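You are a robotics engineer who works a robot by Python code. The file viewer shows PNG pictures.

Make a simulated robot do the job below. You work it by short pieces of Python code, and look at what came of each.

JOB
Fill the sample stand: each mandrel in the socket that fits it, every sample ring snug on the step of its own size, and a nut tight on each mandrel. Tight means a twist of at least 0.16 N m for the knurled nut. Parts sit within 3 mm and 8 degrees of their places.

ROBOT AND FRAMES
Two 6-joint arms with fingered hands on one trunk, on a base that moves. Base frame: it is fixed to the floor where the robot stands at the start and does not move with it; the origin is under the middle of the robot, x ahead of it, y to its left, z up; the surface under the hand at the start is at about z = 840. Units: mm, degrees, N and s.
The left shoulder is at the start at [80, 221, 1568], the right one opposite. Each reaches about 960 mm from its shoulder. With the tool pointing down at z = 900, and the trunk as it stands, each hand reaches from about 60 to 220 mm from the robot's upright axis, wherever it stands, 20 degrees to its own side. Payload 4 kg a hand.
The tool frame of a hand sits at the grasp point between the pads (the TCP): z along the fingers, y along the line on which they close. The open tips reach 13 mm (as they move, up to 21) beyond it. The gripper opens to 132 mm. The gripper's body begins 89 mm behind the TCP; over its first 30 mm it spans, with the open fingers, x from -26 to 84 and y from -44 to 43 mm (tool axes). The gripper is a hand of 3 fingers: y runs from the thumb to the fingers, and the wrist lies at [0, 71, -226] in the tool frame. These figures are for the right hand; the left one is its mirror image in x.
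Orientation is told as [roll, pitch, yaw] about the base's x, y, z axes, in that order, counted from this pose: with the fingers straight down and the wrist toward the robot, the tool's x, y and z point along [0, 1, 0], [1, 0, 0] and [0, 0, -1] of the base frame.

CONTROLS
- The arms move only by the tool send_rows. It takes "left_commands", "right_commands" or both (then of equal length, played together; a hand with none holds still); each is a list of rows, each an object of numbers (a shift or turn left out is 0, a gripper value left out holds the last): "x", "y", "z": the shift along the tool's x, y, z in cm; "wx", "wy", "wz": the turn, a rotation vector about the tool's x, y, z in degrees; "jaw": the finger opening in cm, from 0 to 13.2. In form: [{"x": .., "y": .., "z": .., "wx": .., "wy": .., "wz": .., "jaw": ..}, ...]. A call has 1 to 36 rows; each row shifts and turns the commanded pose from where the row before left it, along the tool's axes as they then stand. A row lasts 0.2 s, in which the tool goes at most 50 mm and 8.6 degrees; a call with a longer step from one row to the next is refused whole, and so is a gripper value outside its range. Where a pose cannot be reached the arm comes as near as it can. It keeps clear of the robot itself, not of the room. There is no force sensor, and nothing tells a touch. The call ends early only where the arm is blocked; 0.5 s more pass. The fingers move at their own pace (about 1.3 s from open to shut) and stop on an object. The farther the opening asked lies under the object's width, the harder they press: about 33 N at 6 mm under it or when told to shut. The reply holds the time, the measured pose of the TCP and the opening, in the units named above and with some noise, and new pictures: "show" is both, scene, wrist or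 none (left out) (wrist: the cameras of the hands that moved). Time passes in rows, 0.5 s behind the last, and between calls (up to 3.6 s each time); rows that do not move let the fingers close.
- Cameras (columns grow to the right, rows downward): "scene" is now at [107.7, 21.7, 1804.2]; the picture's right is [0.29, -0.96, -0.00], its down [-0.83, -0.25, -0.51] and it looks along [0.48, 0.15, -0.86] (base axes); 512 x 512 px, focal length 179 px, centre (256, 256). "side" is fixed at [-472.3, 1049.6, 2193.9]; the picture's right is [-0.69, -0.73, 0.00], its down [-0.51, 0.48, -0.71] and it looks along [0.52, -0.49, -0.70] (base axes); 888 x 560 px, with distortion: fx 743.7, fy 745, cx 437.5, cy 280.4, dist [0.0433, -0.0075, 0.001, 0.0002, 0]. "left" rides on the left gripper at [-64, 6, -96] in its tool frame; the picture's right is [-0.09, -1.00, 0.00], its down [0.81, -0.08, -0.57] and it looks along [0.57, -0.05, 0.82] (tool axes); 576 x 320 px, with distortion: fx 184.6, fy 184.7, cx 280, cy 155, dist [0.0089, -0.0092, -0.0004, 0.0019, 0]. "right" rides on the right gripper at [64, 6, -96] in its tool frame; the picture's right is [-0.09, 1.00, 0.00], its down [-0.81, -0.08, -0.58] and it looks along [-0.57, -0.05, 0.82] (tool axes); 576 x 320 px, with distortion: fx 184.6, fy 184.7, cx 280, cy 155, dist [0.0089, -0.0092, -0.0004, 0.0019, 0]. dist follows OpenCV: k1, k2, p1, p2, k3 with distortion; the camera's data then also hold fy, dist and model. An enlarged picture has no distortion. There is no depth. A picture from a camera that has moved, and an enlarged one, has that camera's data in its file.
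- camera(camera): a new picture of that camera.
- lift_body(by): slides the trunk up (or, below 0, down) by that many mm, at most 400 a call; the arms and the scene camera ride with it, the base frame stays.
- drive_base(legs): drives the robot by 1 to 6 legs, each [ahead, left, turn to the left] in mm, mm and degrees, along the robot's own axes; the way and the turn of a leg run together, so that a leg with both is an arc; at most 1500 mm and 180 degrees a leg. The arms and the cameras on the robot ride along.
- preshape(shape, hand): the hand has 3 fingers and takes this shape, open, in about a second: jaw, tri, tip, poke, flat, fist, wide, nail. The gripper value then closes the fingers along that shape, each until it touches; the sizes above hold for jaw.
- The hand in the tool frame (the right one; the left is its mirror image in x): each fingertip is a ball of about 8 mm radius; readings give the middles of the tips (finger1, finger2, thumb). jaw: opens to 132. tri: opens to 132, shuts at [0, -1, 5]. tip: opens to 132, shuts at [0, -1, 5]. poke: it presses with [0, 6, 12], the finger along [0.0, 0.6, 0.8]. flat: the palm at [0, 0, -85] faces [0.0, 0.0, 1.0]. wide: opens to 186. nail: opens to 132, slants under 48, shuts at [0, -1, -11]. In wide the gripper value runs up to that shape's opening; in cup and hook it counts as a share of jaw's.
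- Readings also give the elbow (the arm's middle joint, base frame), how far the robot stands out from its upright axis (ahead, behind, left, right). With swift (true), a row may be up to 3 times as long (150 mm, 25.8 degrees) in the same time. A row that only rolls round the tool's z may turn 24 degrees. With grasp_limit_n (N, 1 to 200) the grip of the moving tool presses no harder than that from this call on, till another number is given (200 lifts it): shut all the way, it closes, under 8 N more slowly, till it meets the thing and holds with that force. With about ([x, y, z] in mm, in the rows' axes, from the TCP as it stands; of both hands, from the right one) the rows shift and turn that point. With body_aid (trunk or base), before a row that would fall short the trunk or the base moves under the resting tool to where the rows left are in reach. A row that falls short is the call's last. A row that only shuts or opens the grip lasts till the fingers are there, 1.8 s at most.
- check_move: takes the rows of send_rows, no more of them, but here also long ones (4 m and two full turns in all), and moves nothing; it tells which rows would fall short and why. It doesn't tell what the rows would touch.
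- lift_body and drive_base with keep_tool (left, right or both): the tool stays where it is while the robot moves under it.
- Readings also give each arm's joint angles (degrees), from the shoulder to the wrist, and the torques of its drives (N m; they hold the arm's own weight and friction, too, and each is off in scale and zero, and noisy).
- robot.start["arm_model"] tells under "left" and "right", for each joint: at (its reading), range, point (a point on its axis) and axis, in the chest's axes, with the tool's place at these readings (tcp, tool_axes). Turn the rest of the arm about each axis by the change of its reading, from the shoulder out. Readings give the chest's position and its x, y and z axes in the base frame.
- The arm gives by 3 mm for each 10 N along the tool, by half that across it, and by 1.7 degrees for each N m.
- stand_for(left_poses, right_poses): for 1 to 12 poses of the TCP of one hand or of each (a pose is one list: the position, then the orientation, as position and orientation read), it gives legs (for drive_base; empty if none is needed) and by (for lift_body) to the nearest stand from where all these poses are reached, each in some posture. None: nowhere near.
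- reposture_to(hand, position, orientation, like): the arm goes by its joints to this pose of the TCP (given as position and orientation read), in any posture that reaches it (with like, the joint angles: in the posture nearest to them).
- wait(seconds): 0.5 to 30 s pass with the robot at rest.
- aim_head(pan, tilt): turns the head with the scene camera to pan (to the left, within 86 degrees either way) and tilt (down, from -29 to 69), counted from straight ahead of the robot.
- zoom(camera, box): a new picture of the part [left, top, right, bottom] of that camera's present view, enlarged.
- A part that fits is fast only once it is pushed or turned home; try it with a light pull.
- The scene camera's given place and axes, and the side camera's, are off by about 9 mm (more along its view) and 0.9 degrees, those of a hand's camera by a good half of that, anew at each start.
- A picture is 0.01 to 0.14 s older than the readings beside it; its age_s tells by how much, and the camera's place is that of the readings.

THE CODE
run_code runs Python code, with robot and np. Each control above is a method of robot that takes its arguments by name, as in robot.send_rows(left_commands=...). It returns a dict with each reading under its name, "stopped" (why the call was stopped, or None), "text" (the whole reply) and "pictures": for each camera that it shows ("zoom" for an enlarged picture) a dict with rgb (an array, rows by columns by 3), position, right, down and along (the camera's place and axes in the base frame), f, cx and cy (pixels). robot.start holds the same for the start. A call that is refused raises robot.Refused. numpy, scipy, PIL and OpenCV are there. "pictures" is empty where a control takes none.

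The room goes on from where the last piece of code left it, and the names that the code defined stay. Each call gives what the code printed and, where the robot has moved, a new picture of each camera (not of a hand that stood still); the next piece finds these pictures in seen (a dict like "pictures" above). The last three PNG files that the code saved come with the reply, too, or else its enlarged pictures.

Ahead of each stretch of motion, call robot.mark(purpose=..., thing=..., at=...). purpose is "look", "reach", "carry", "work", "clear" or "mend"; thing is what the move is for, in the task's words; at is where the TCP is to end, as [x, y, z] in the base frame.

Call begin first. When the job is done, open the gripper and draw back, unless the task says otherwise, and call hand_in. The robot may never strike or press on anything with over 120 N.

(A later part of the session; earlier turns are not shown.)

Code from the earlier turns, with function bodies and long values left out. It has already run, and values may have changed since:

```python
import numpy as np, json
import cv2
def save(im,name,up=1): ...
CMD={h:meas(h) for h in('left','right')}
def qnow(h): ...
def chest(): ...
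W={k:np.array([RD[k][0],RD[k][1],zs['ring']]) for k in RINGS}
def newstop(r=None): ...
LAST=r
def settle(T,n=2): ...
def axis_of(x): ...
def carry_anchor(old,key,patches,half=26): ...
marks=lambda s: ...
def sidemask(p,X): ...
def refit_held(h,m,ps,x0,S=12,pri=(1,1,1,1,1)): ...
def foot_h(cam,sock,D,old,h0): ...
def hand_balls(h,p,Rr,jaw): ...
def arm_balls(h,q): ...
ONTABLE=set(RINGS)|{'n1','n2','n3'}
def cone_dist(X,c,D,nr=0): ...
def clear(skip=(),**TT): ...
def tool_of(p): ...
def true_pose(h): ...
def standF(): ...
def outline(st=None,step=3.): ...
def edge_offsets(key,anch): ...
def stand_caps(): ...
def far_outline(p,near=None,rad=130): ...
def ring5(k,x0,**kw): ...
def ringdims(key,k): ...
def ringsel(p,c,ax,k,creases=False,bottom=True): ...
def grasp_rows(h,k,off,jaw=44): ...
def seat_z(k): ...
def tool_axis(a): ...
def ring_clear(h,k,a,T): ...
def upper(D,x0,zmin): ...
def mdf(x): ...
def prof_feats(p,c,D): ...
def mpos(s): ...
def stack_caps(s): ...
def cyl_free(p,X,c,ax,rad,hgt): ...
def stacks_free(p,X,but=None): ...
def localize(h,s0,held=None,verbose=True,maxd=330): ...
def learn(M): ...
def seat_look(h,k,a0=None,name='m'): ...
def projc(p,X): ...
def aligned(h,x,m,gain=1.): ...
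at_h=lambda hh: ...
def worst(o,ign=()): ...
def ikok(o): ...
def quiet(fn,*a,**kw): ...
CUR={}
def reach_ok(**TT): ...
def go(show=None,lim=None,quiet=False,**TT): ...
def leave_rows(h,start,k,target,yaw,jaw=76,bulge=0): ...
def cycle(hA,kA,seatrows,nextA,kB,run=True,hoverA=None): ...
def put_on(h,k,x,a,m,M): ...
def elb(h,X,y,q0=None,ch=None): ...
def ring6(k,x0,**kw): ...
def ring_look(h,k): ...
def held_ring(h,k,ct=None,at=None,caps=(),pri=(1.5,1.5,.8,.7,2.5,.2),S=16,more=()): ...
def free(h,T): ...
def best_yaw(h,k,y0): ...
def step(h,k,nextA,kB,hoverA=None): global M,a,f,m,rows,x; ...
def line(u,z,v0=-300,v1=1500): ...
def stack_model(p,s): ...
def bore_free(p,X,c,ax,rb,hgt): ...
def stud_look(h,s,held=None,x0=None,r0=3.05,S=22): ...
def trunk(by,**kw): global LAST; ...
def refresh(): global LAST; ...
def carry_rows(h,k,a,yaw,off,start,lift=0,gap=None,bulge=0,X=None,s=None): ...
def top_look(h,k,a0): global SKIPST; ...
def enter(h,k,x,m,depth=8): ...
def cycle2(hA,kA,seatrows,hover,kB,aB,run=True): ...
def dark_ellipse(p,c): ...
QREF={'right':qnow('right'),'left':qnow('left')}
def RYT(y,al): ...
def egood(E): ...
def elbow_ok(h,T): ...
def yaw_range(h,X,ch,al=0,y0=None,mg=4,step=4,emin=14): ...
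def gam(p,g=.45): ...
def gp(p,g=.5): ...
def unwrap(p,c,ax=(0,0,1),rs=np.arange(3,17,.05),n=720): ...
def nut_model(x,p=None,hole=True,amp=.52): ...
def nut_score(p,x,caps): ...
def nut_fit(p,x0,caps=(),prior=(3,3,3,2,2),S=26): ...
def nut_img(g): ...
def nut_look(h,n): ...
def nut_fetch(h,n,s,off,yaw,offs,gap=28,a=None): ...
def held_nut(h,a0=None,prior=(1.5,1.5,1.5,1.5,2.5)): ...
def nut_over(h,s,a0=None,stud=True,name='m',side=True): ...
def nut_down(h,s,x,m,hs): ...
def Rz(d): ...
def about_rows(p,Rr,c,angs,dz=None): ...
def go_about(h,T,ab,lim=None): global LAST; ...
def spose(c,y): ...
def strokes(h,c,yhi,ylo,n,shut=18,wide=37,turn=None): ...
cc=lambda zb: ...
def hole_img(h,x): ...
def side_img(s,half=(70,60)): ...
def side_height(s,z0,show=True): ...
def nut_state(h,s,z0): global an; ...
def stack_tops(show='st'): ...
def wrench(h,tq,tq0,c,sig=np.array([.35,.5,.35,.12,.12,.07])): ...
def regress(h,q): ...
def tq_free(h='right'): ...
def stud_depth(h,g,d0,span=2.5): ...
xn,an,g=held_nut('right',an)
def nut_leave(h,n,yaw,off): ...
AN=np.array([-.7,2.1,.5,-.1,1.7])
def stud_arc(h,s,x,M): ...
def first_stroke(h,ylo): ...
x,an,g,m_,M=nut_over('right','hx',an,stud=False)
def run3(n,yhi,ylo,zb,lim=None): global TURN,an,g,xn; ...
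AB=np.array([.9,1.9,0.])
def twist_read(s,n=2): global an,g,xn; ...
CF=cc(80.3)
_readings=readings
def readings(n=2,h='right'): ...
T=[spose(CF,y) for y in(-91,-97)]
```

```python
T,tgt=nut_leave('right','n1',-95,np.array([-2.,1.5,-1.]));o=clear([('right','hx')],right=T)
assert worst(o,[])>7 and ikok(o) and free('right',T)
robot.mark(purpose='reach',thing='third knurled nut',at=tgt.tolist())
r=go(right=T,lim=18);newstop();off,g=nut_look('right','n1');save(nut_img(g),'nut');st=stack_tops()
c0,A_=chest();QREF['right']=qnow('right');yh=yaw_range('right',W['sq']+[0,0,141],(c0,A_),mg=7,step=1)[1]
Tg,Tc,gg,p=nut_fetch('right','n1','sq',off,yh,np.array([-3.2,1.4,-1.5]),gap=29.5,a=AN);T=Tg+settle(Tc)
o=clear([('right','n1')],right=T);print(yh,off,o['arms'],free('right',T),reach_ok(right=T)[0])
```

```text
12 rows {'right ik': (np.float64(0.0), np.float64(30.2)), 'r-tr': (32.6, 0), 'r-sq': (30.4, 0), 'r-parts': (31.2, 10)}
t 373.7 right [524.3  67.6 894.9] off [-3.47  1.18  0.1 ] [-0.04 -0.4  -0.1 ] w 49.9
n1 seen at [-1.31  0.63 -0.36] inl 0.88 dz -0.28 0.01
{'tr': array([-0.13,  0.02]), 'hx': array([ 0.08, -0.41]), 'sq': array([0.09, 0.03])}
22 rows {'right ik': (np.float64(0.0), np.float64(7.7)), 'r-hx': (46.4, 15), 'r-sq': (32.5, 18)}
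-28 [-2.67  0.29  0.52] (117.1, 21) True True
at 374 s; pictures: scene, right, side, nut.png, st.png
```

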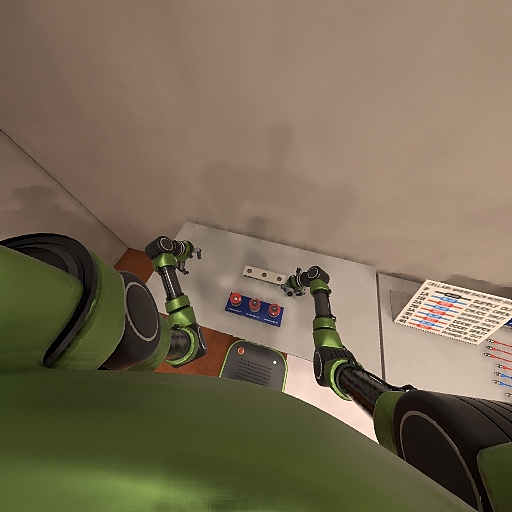

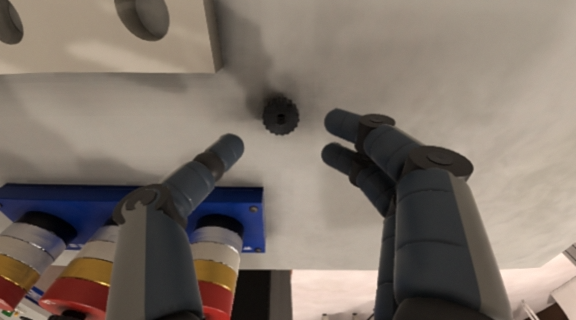

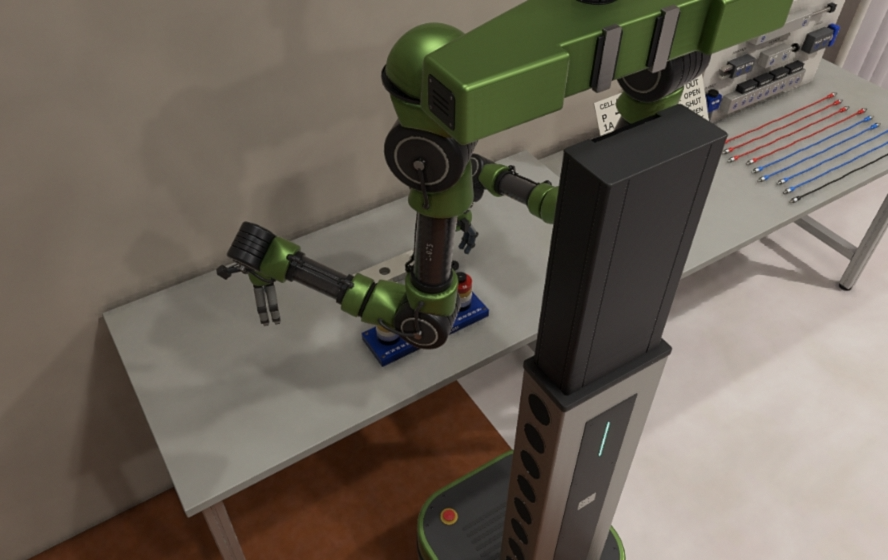

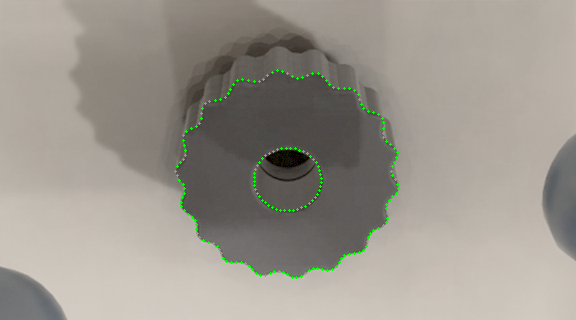

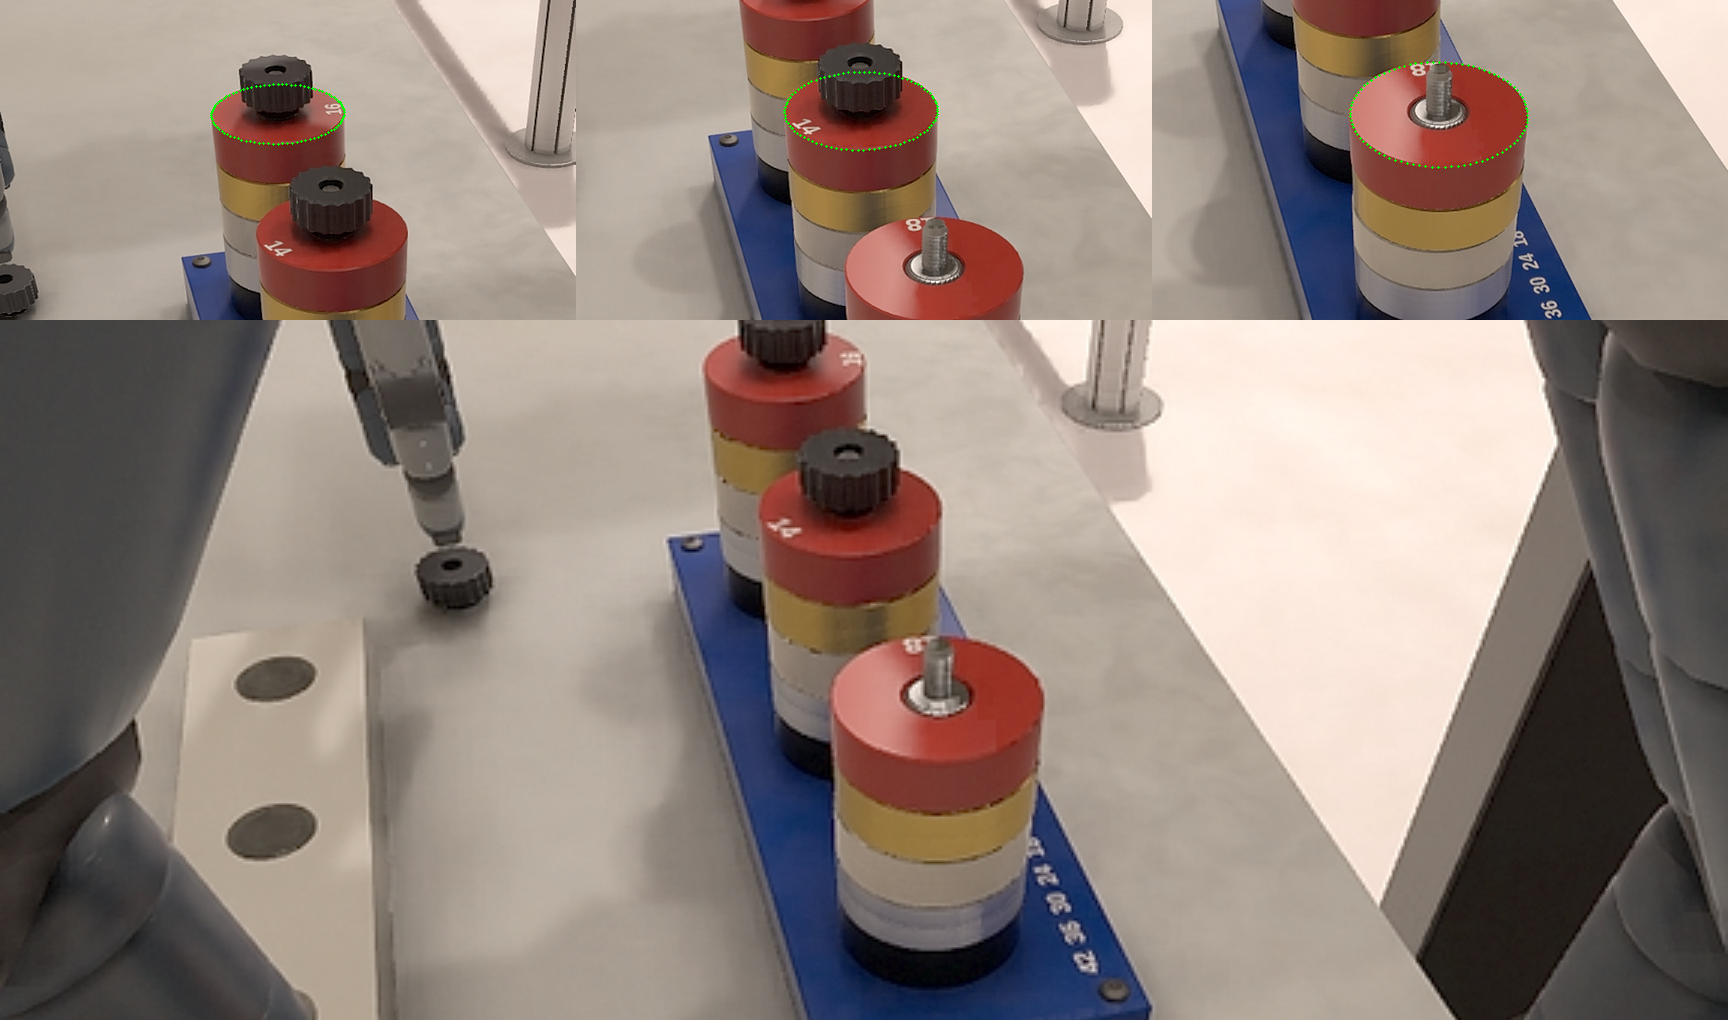

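```python
off[2]=0.1
Tg,Tc,gg,p=nut_fetch('right','n1','sq',off,yh,np.array([-3.2,1.4,-1.5]),gap=29.5,a=AN);T=Tg+settle(Tc)
robot.mark(purpose='carry',thing='third knurled nut',at=p.tolist())
r=go(right=T,lim=18);newstop();ONTABLE.discard('n1');assert 21<r['right_gripper_width']<28
x,an,g,m,M=nut_over('right','sq',AN,stud=False)
m2,im=stud_arc('right','sq',x,M);save(im,'stud');print(x[:3]-14*axis_of(x)-m2)
```

```text
t 379.2 right [ 442.   357.9 1002. ] off [-4.01  0.42 -0.95] [-0.14 -0.27  0.1 ] w 25.2
nut in tool [-0.85  2.55  0.3  -0.55  1.97] rib phase in tool 19.5 in room 1.5 inl 0.81 n 186
localize right [ 0.67 -1.4  -0.54  0.02 -0.03  0.1 ] sd [0.17 0.21 0.25] {'sq': [-0.04, 0.61], 'hx': [0.27, -0.52], 'tr': [0.41, 0.02]} [('sq', 73, 0.05), ('hx', 77, 0.16), ('tr', 136, 0.05), ('E', 50, 0.35), ('E', 15, 0.3), ('E', 14, 0.44)]
nut underside from stud axis [ -0.4   -1.31 124.11] lean [-0.24 -0.31]
stud [-0.26  0.34] 1.0 32 ring bore [-0.14  0.46] 0.94 stack [-0.04  0.61]
[ -0.18  -1.03 124.11]
at 379 s; pictures: scene, right, side, m.png, stud.png
```

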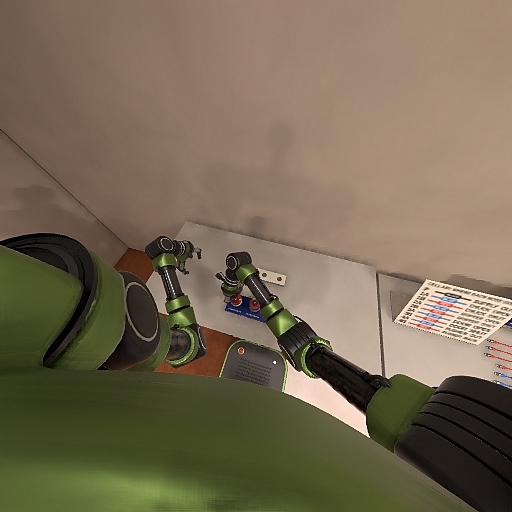

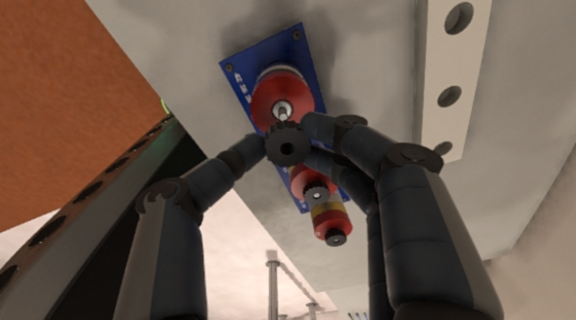

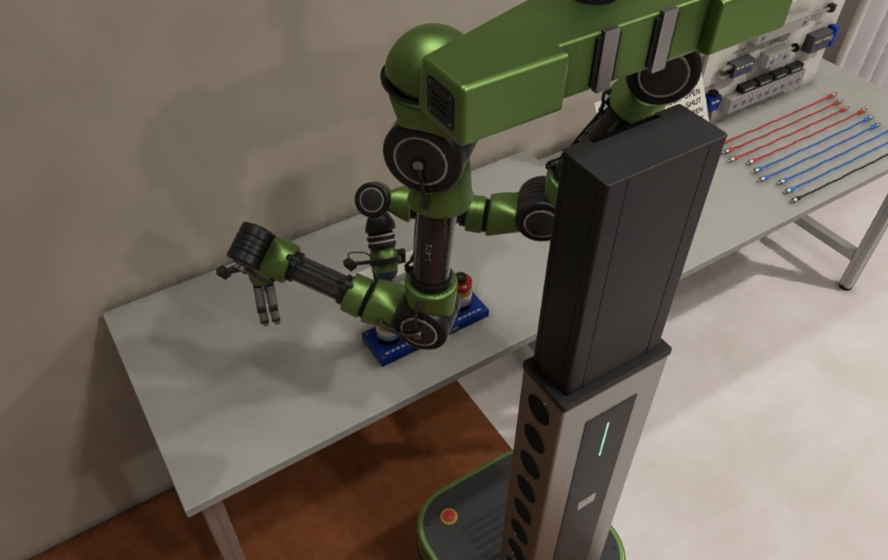

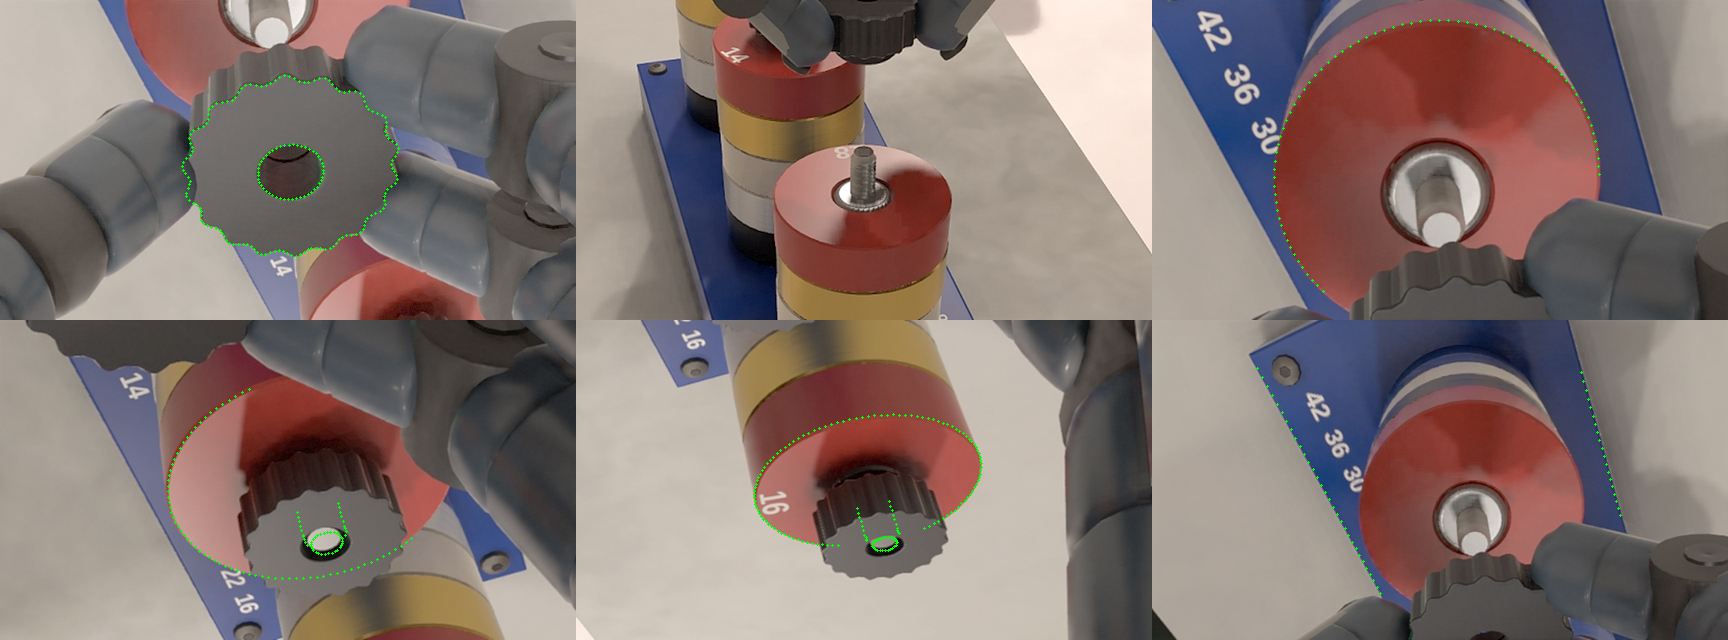

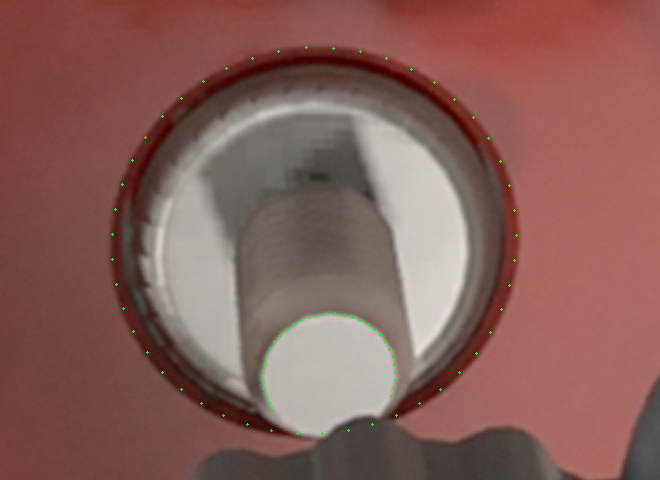

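```python
r=nut_down('right','sq',x,m2+[-.2,-.35,0],[120,111.5,103.5,98.3,95.6,93.5,91.3,89])
print(wrench('right',r['right_joint torques'],tq_free(),W['sq']+[0,0,92])[0])
x,an,g,m_,M=nut_over('right','sq',an,stud=False)
```

```text
t 381.1 right [442.8 360.2 966.9] off [-3.25  1.96 -0.94] [ 0.04 -0.33 -0.01] w 24.1
[ 0.65  1.51 -0.71 -0.08 -0.01  0.04]
nut in tool [-1.08  2.04  0.81  0.99  1.27] rib phase in tool 19.1 in room 1.2 inl 0.81 n 188
localize right [ 0.04 -0.34 -1.67  0.01 -0.02 -0.04] sd [0.15 0.21 0.23] {'sq': [0.11, 0.51], 'hx': [0.18, -0.27], 'tr': [0.44, -0.15]} [('sq', 48, 0.03), ('hx', 88, 0.08), ('tr', 104, 0.08), ('E', 36, 0.11), ('E', 28, 0.48), ('E', 16, 0.18)]
nut underside from stud axis [ 0.01 -0.35 89.  ] lean [-0.01  1.37]
at 381 s; pictures: scene, right, side, m.png
```

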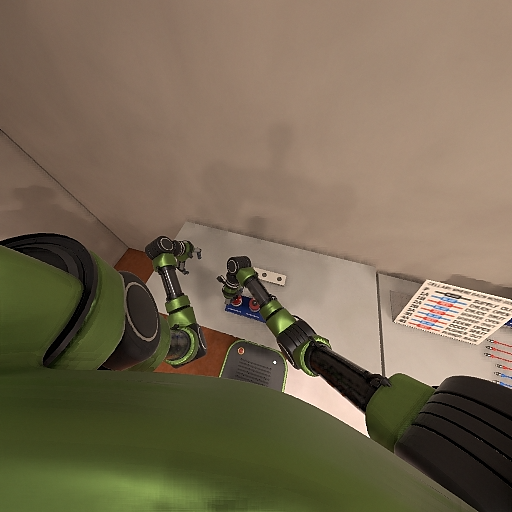

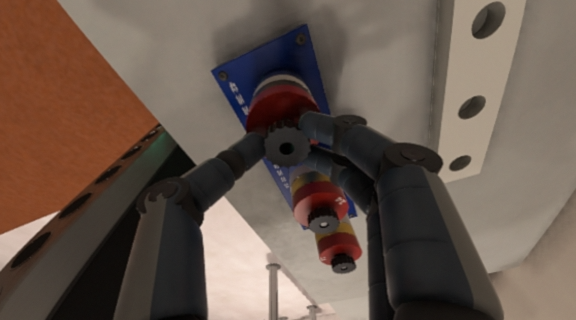

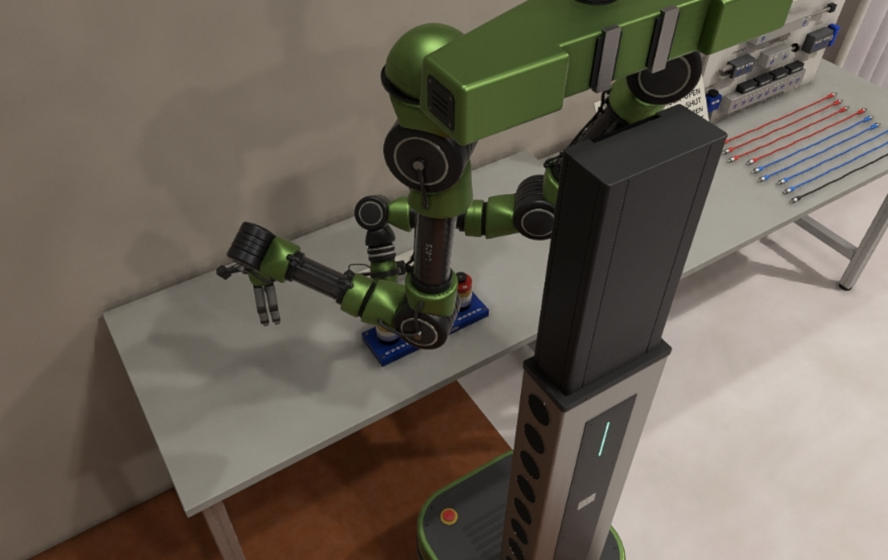

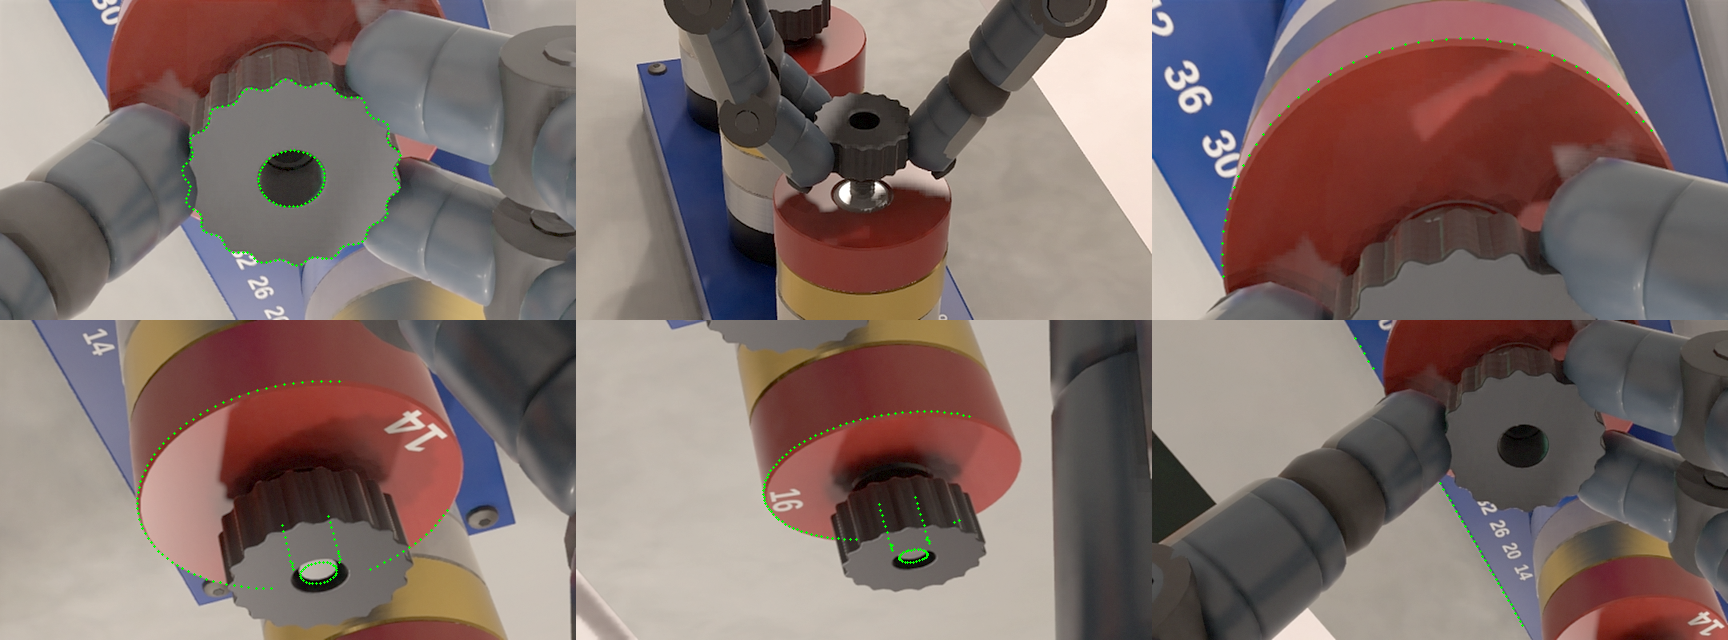

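```python
H0=CUR['H'];CUR['H']=lambda hh:(H0(hh)[0]+[-.2,-.6,0],H0(hh)[1],None)
TURN=first_stroke('right',-123)
x,an,g,m_,M=nut_over('right','sq',an,stud=False);d=stud_depth('right',g,6.0,1.)
print(true_pose('right')[0]-CMD['right'][0])
AB=np.array([.1,1.9,0.]);OFFN=np.array([-3.,.9,-1.8]);mt=W['sq']+[-.1,.45,0]
print(cc(84),CMD['right'][0]+CMD['right'][1]@(an[:3]+[.8,0,-1.2]))
```

```text
16 rows {'right ik': (np.float64(0.0), np.float64(9.1)), 'r-hx': (43.2, 15)}
t 384.9 right [445.8 358.8 962.9] off [-3.06  0.8   1.66] [ 0.04 -0.37  0.3 ] w 24.1
turned -95.00584799296911 [ 0.68  1.52 -5.08 -0.08 -0.14 -0.11]
nut in tool [-1.48  2.38  0.64  0.01  1.43] rib phase in tool 19.9 in room 7.2 inl 0.86 n 180
localize right [ 1.56 -1.29 -0.28  0.01 -0.02  0.02] sd [0.17 0.15 0.21] {'sq': [0.15, 0.39], 'hx': [0.03, -0.25]} [('sq', 49, 0.03), ('hx', 117, 0.11), ('E', 15, 0.01), ('E', 12, 0.09)]
nut underside from stud axis [-1.05  0.2  84.51] lean [ 0.11 -0.15]
stud end below nut top 4.85 side 0.10 r 2.97 score -2
[-2.86  0.52  1.07]
[447.23 356.3  963.72] [447.   356.39 961.87]
at 385 s; pictures: scene, right, side, m.png
```

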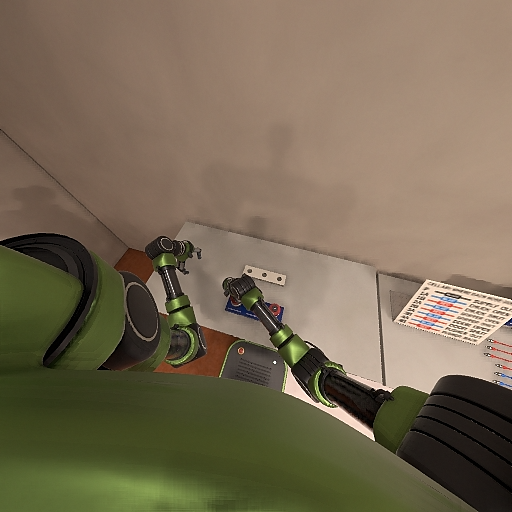

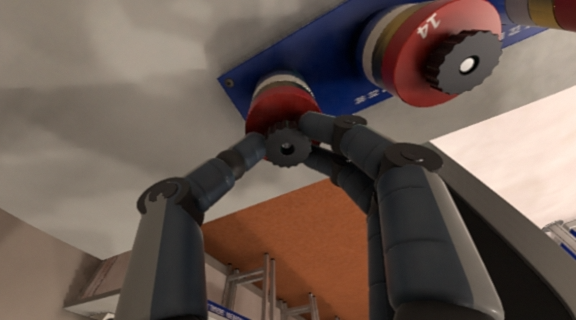

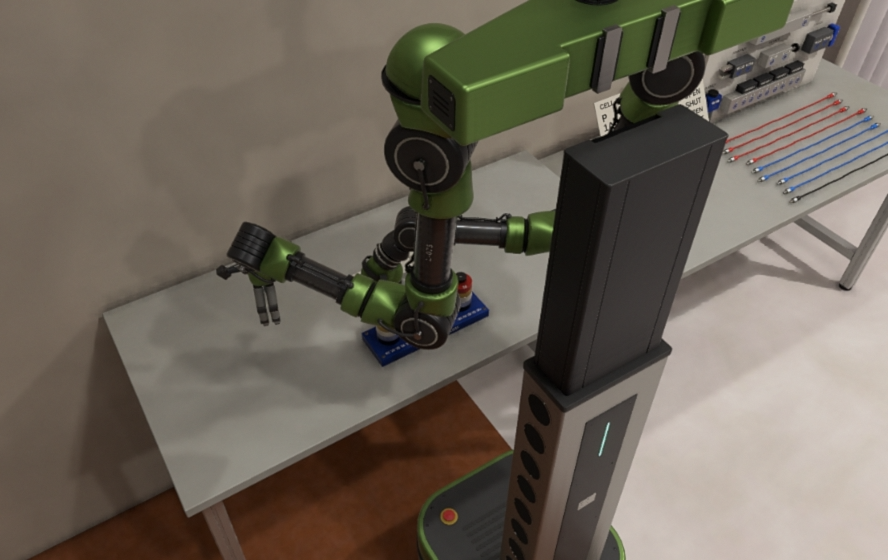

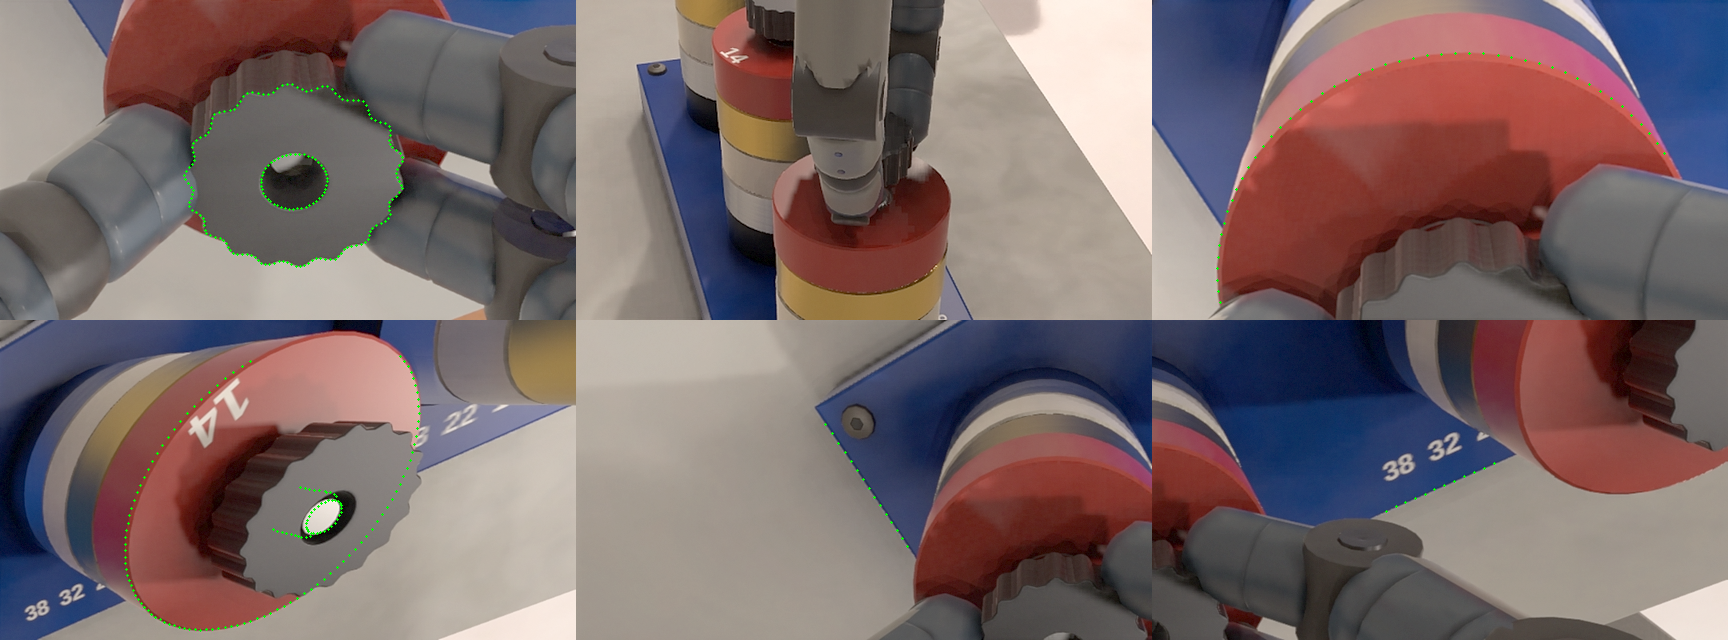

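```python
d=run3(2,-10,-123,83.9);print()
assert abs(an[0]+.8)<2.2
d=run3(2,-10,-123,83.1)
```

```text
t 394.7 [445.6 358.5 963.4] off [-2.58  0.56 -0.21] [ 0.28 -0.39 -0.  ] w 23.7 tq [-0.69, 11.4, 0.28, 8.28, 0.48, 0.85, 0.17]
nut in tool [-1.17  1.96  0.75 -1.47  0.32] rib phase in tool 18.2 in room 5.3 inl 0.81 n 174
turned in all 321.0058479929691 wrench [-1.69  2.47  1.11  0.01 -0.07 -0.12] [[12.6, 17.6, 4.9], [-11.7, 18.9, 4.7], [0.4, -19.7, 2.9]]
stud end below nut top 5.31 side 0.10 r 2.97 score 44

t 404.9 [445.1 358.2 961.6] off [-3.08  0.26 -1.21] [ 0.08 -0.14  0.3 ] w 24.2 tq [0.85, 12.88, 0.26, 9.69, 0.03, 0.7, -0.08]
nut in tool [-0.71  2.09  1.21 -1.01  0.34] rib phase in tool 14.7 in room 2.1 inl 0.78 n 178
turned in all 547.0058479929692 wrench [-1.08 -0.88  6.13  0.04  0.02 -0.04] [[12.6, 17.6, 4.9], [-11.7, 18.9, 4.7], [0.4, -19.7, 2.9]]
stud end below nut top 4.55 side 0.10 r 2.97 score 53
at 405 s; pictures: scene, side, h.png
```

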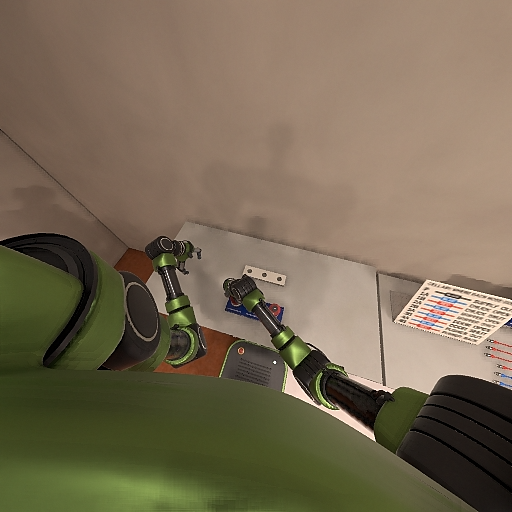

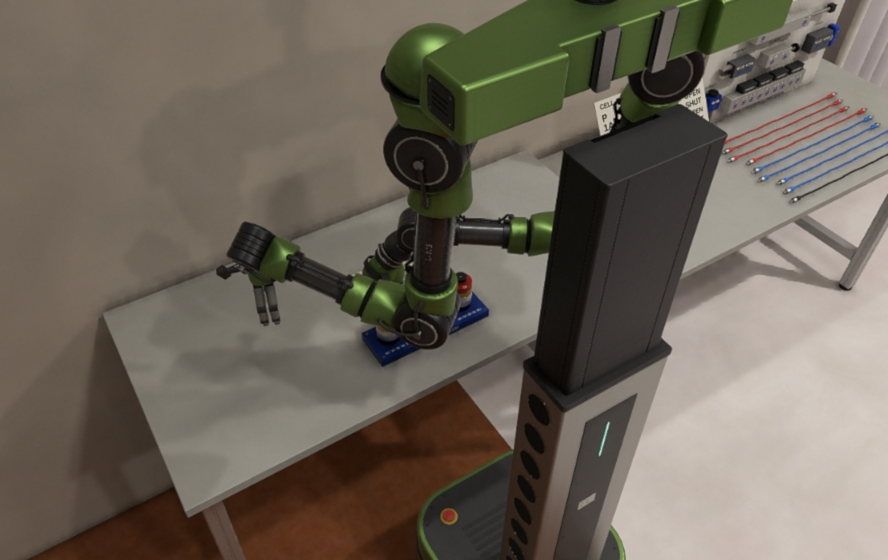

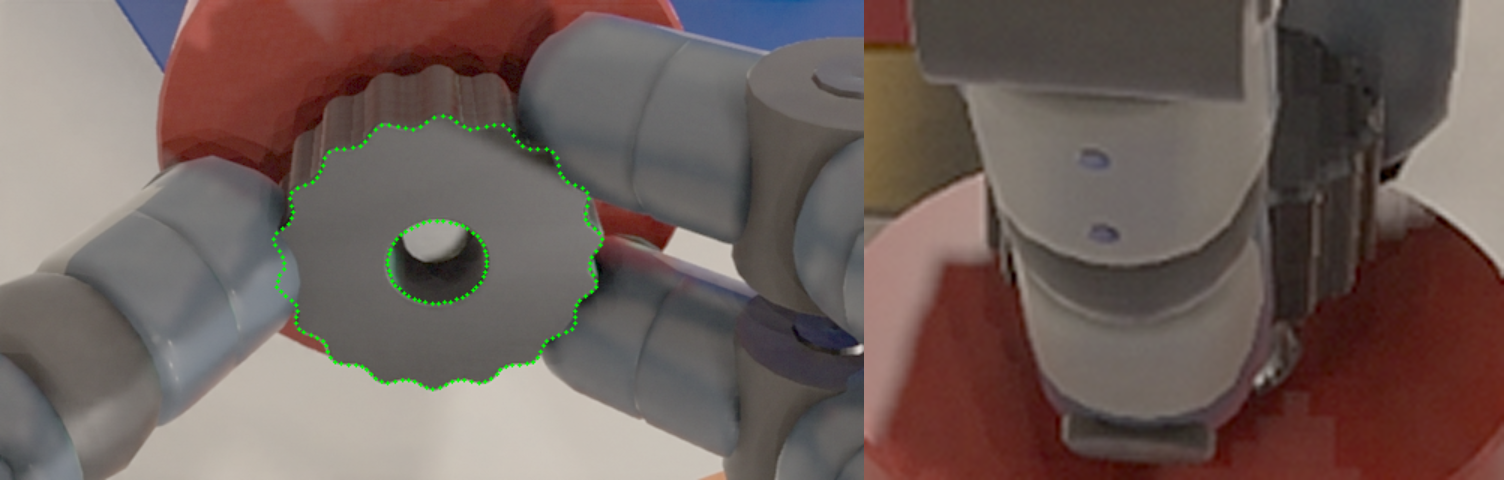

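```python
for zb in(82.2,81.4,80.7):
    d0=d;d=run3(2,-10,-123,zb);print();assert .45<d0-d<1.05 and abs(an[0]+.8)<2.2
st=stack_tops()
```

```text
t 414.9 [444.9 358.2 961.7] off [-3.28  0.26 -0.21] [ 0.22 -0.11  0.3 ] w 24.7 tq [-0.2, 12.25, -0.34, 8.74, -0.01, 0.79, -0.03]
nut in tool [-0.56  1.96  1.75 -1.27  0.53] rib phase in tool 15.7 in room 3.0 inl 0.78 n 175
turned in all 773.0058479929692 wrench [-0.95  0.99  2.94 -0.08 -0.09 -0.08] [[12.6, 17.6, 4.9], [-11.8, 17.8, 5.2], [0.4, -19.7, 2.9]]
stud end below nut top 3.83 side 0.10 r 2.97 score 67

t 424.9 [446.  357.6 962.5] off [-2.18 -0.34  1.39] [ 0.28 -0.39  0.3 ] w 23.9 tq [-0.43, 11.72, -0.25, 8.64, 0.07, 0.78, -0.03]
nut in tool [-1.06  2.11  1.49 -1.24  0.45] rib phase in tool 15.3 in room 2.5 inl 0.76 n 180
turned in all 999.0058479929692 wrench [-1.32  1.18  2.47 -0.06 -0.11 -0.04] [[12.6, 17.6, 4.9], [-12.1, 19.5, 5.2], [0.4, -19.7, 2.9]]
stud end below nut top 2.97 side 0.00 r 2.97 score 78

t 435.0 [445.  358.2 960.5] off [-3.18  0.26  0.09] [ 0.19 -0.34  0.5 ] w 22.9 tq [-0.51, 11.07, -0.02, 7.55, 0.13, 0.63, -0.03]
nut in tool [-0.47  1.72  1.5  -1.28  0.32] rib phase in tool 12.8 in room 0.1 inl 0.74 n 177
turned in all 1225.0058479929692 wrench [-1.11  1.67 -0.02 -0.07 -0.07  0.  ] [[12.6, 17.6, 4.9], [-11.8, 17.2, 4.7], [0.4, -19.7, 2.9]]
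stud end below nut top 2.38 side 0.00 r 3.03 score 81

{'tr': array([-0.28,  0.2 ]), 'hx': array([0.47, 0.21]), 'sq': array([-0.01,  0.09])}
at 435 s; pictures: scene, side, h.png, st.png
```

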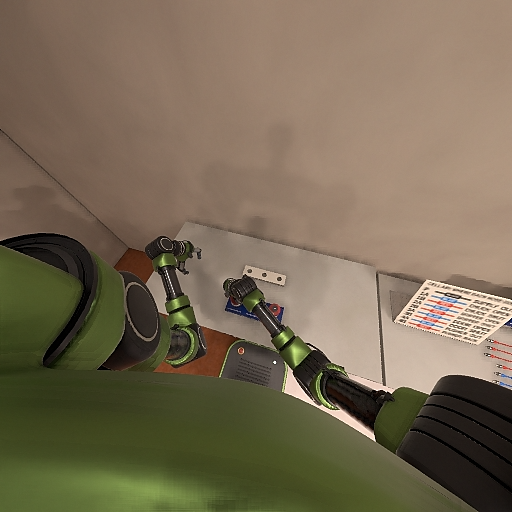

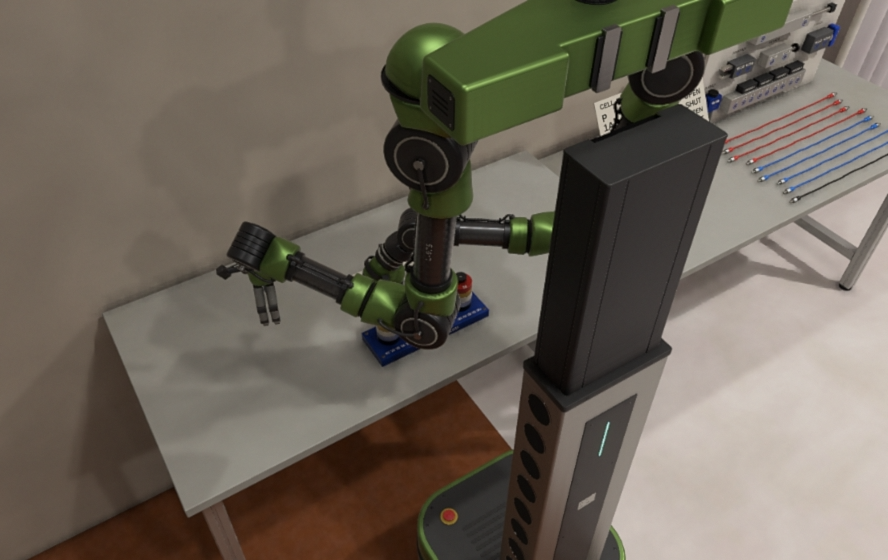

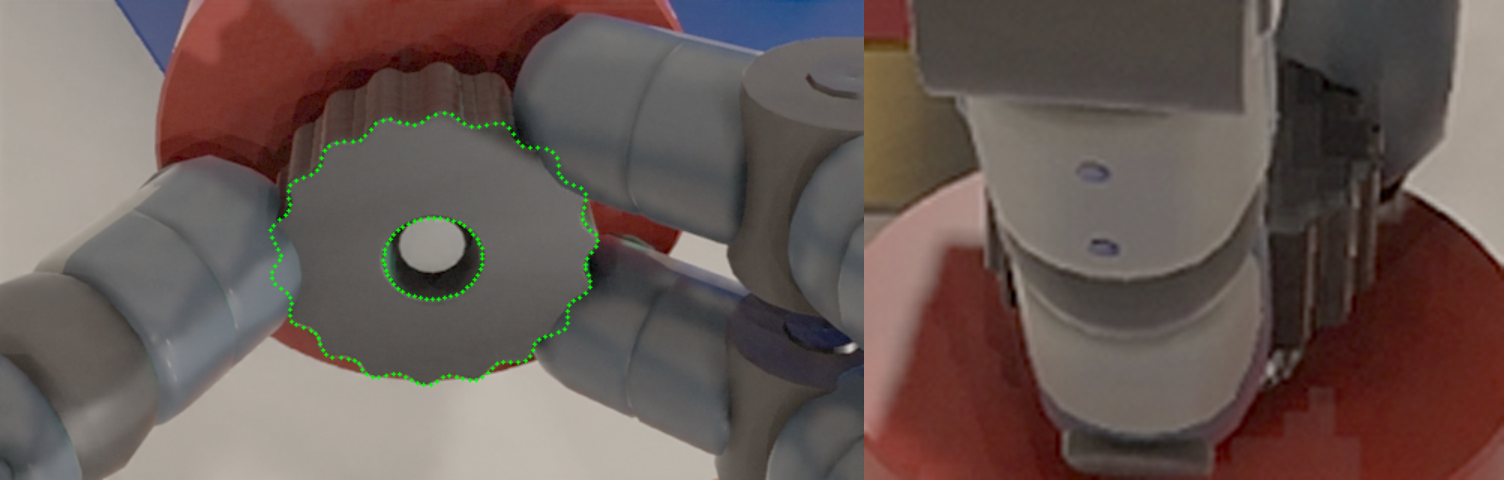

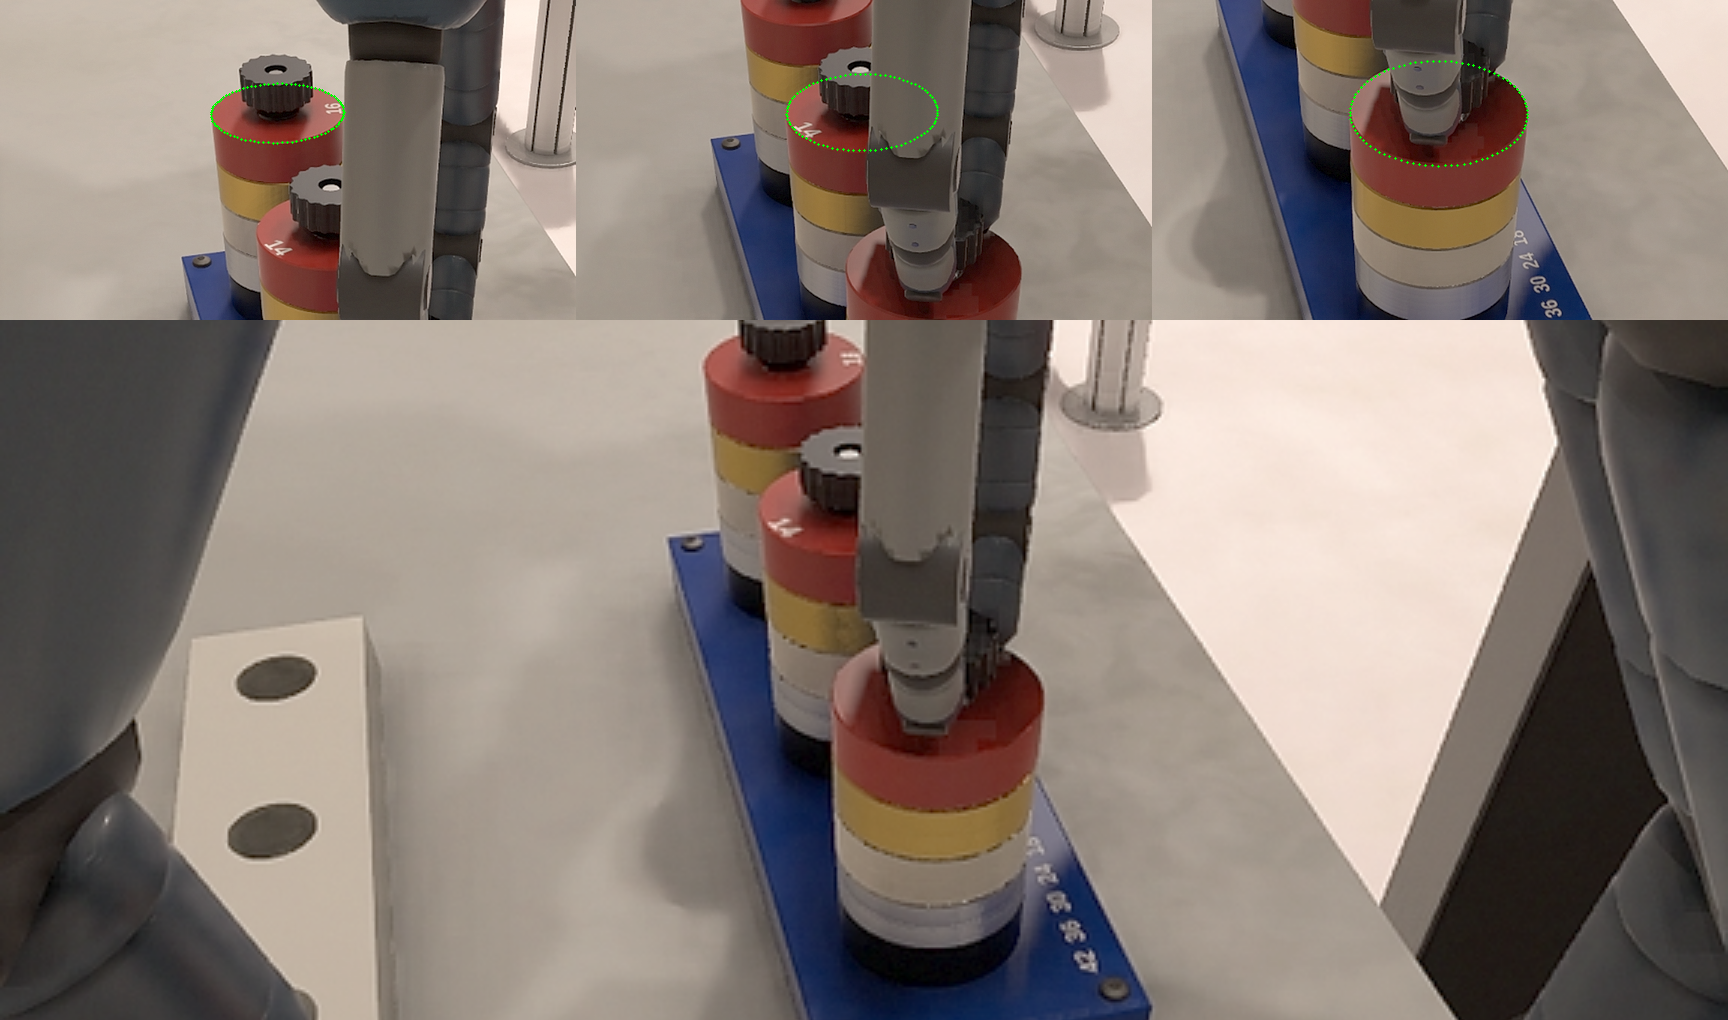

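```python
d=run3(2,-10,-123,79.7)
```

```text
t 444.8 [444.5 357.3 961.4] off [-3.68 -0.64  1.99] [ 0.14 -0.42  0.6 ] w 22.9 tq [-0.31, 10.88, -0.25, 7.8, 0.09, 0.81, 0.05]
nut in tool [-0.27  1.69  1.24 -1.19  0.33] rib phase in tool 14.0 in room 1.5 inl 0.77 n 173
turned in all 1451.0058479929692 wrench [-0.81  1.78 -0.11 -0.04 -0.11 -0.15] [[12.6, 17.6, 4.9], [-11.8, 17.2, 4.7], [0.4, -19.7, 2.9]]
stud end below nut top 1.66 side 0.00 r 3.03 score 83
at 445 s; pictures: scene, side, h.png
```

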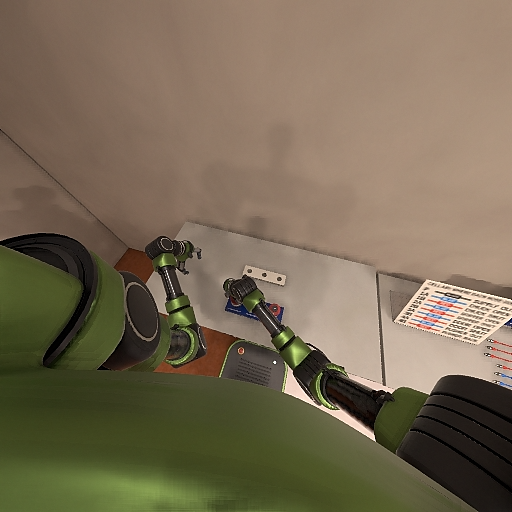

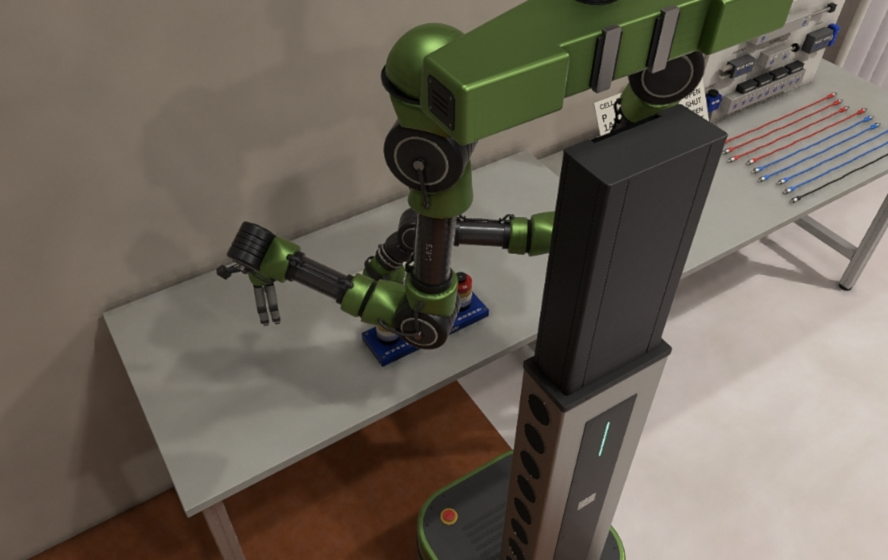

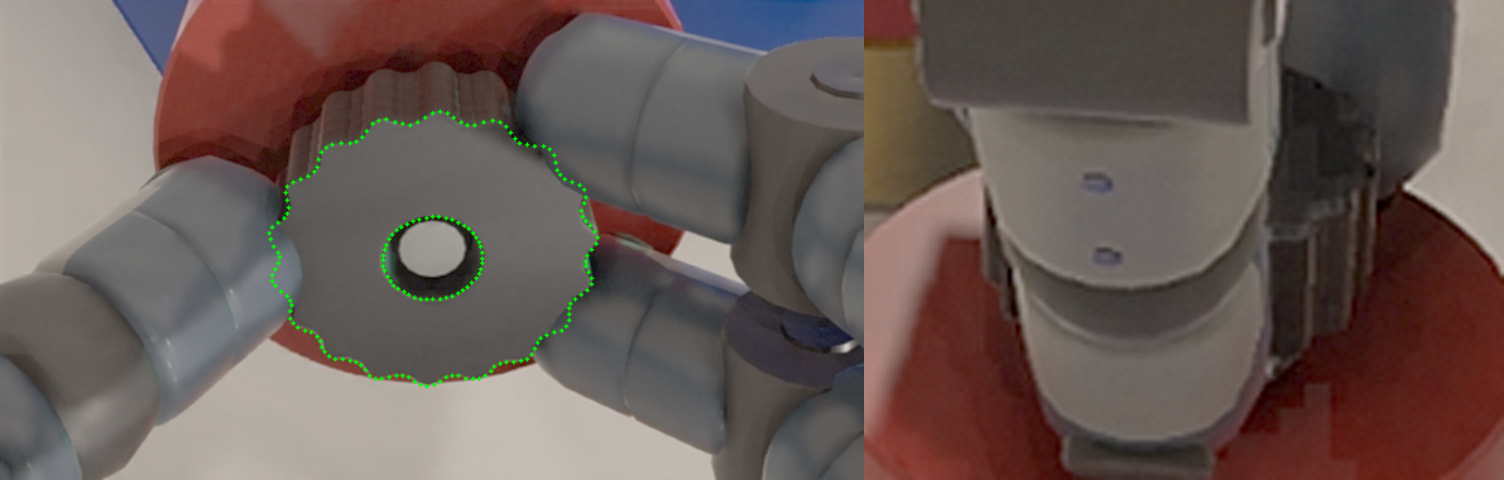

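```python
AB=np.array([.8,1.9,0.]);CF=cc(79.4);T=strokes('right',CF,-44,-90,1,shut=10,turn=6)
r=go_about('right',T,AB,lim=200);w=twist_read('sq',1)
```

```text
t 449.7 [440.7 361.  959.8] off [-5.73  2.8   0.68] [-0.1  -0.25  0.8 ] w 17.2 tq [2.93, 15.01, -0.12, 9.06, -0.82, 1.75, -0.77]
[[ 2.93 15.01 -0.12  9.06 -0.82  1.75 -0.77]
 [ 3.69 14.76  0.1   8.97 -1.06  1.47 -0.72]] [0.8 0.5]
nut in tool [-2.08  0.37  1.86 -1.4   0.87] rib phase in tool 3.2 in room 3.7 inl 0.58 n 76
wrench [ 6.59 -0.55  0.94  0.02 -0.04 -0.12] [[12.5, 25.1, 6.2], [-11.8, -3.7, -1.4], [-0.2, -11.7, 1.9]]
at 450 s; pictures: scene, right, side, h.png
```

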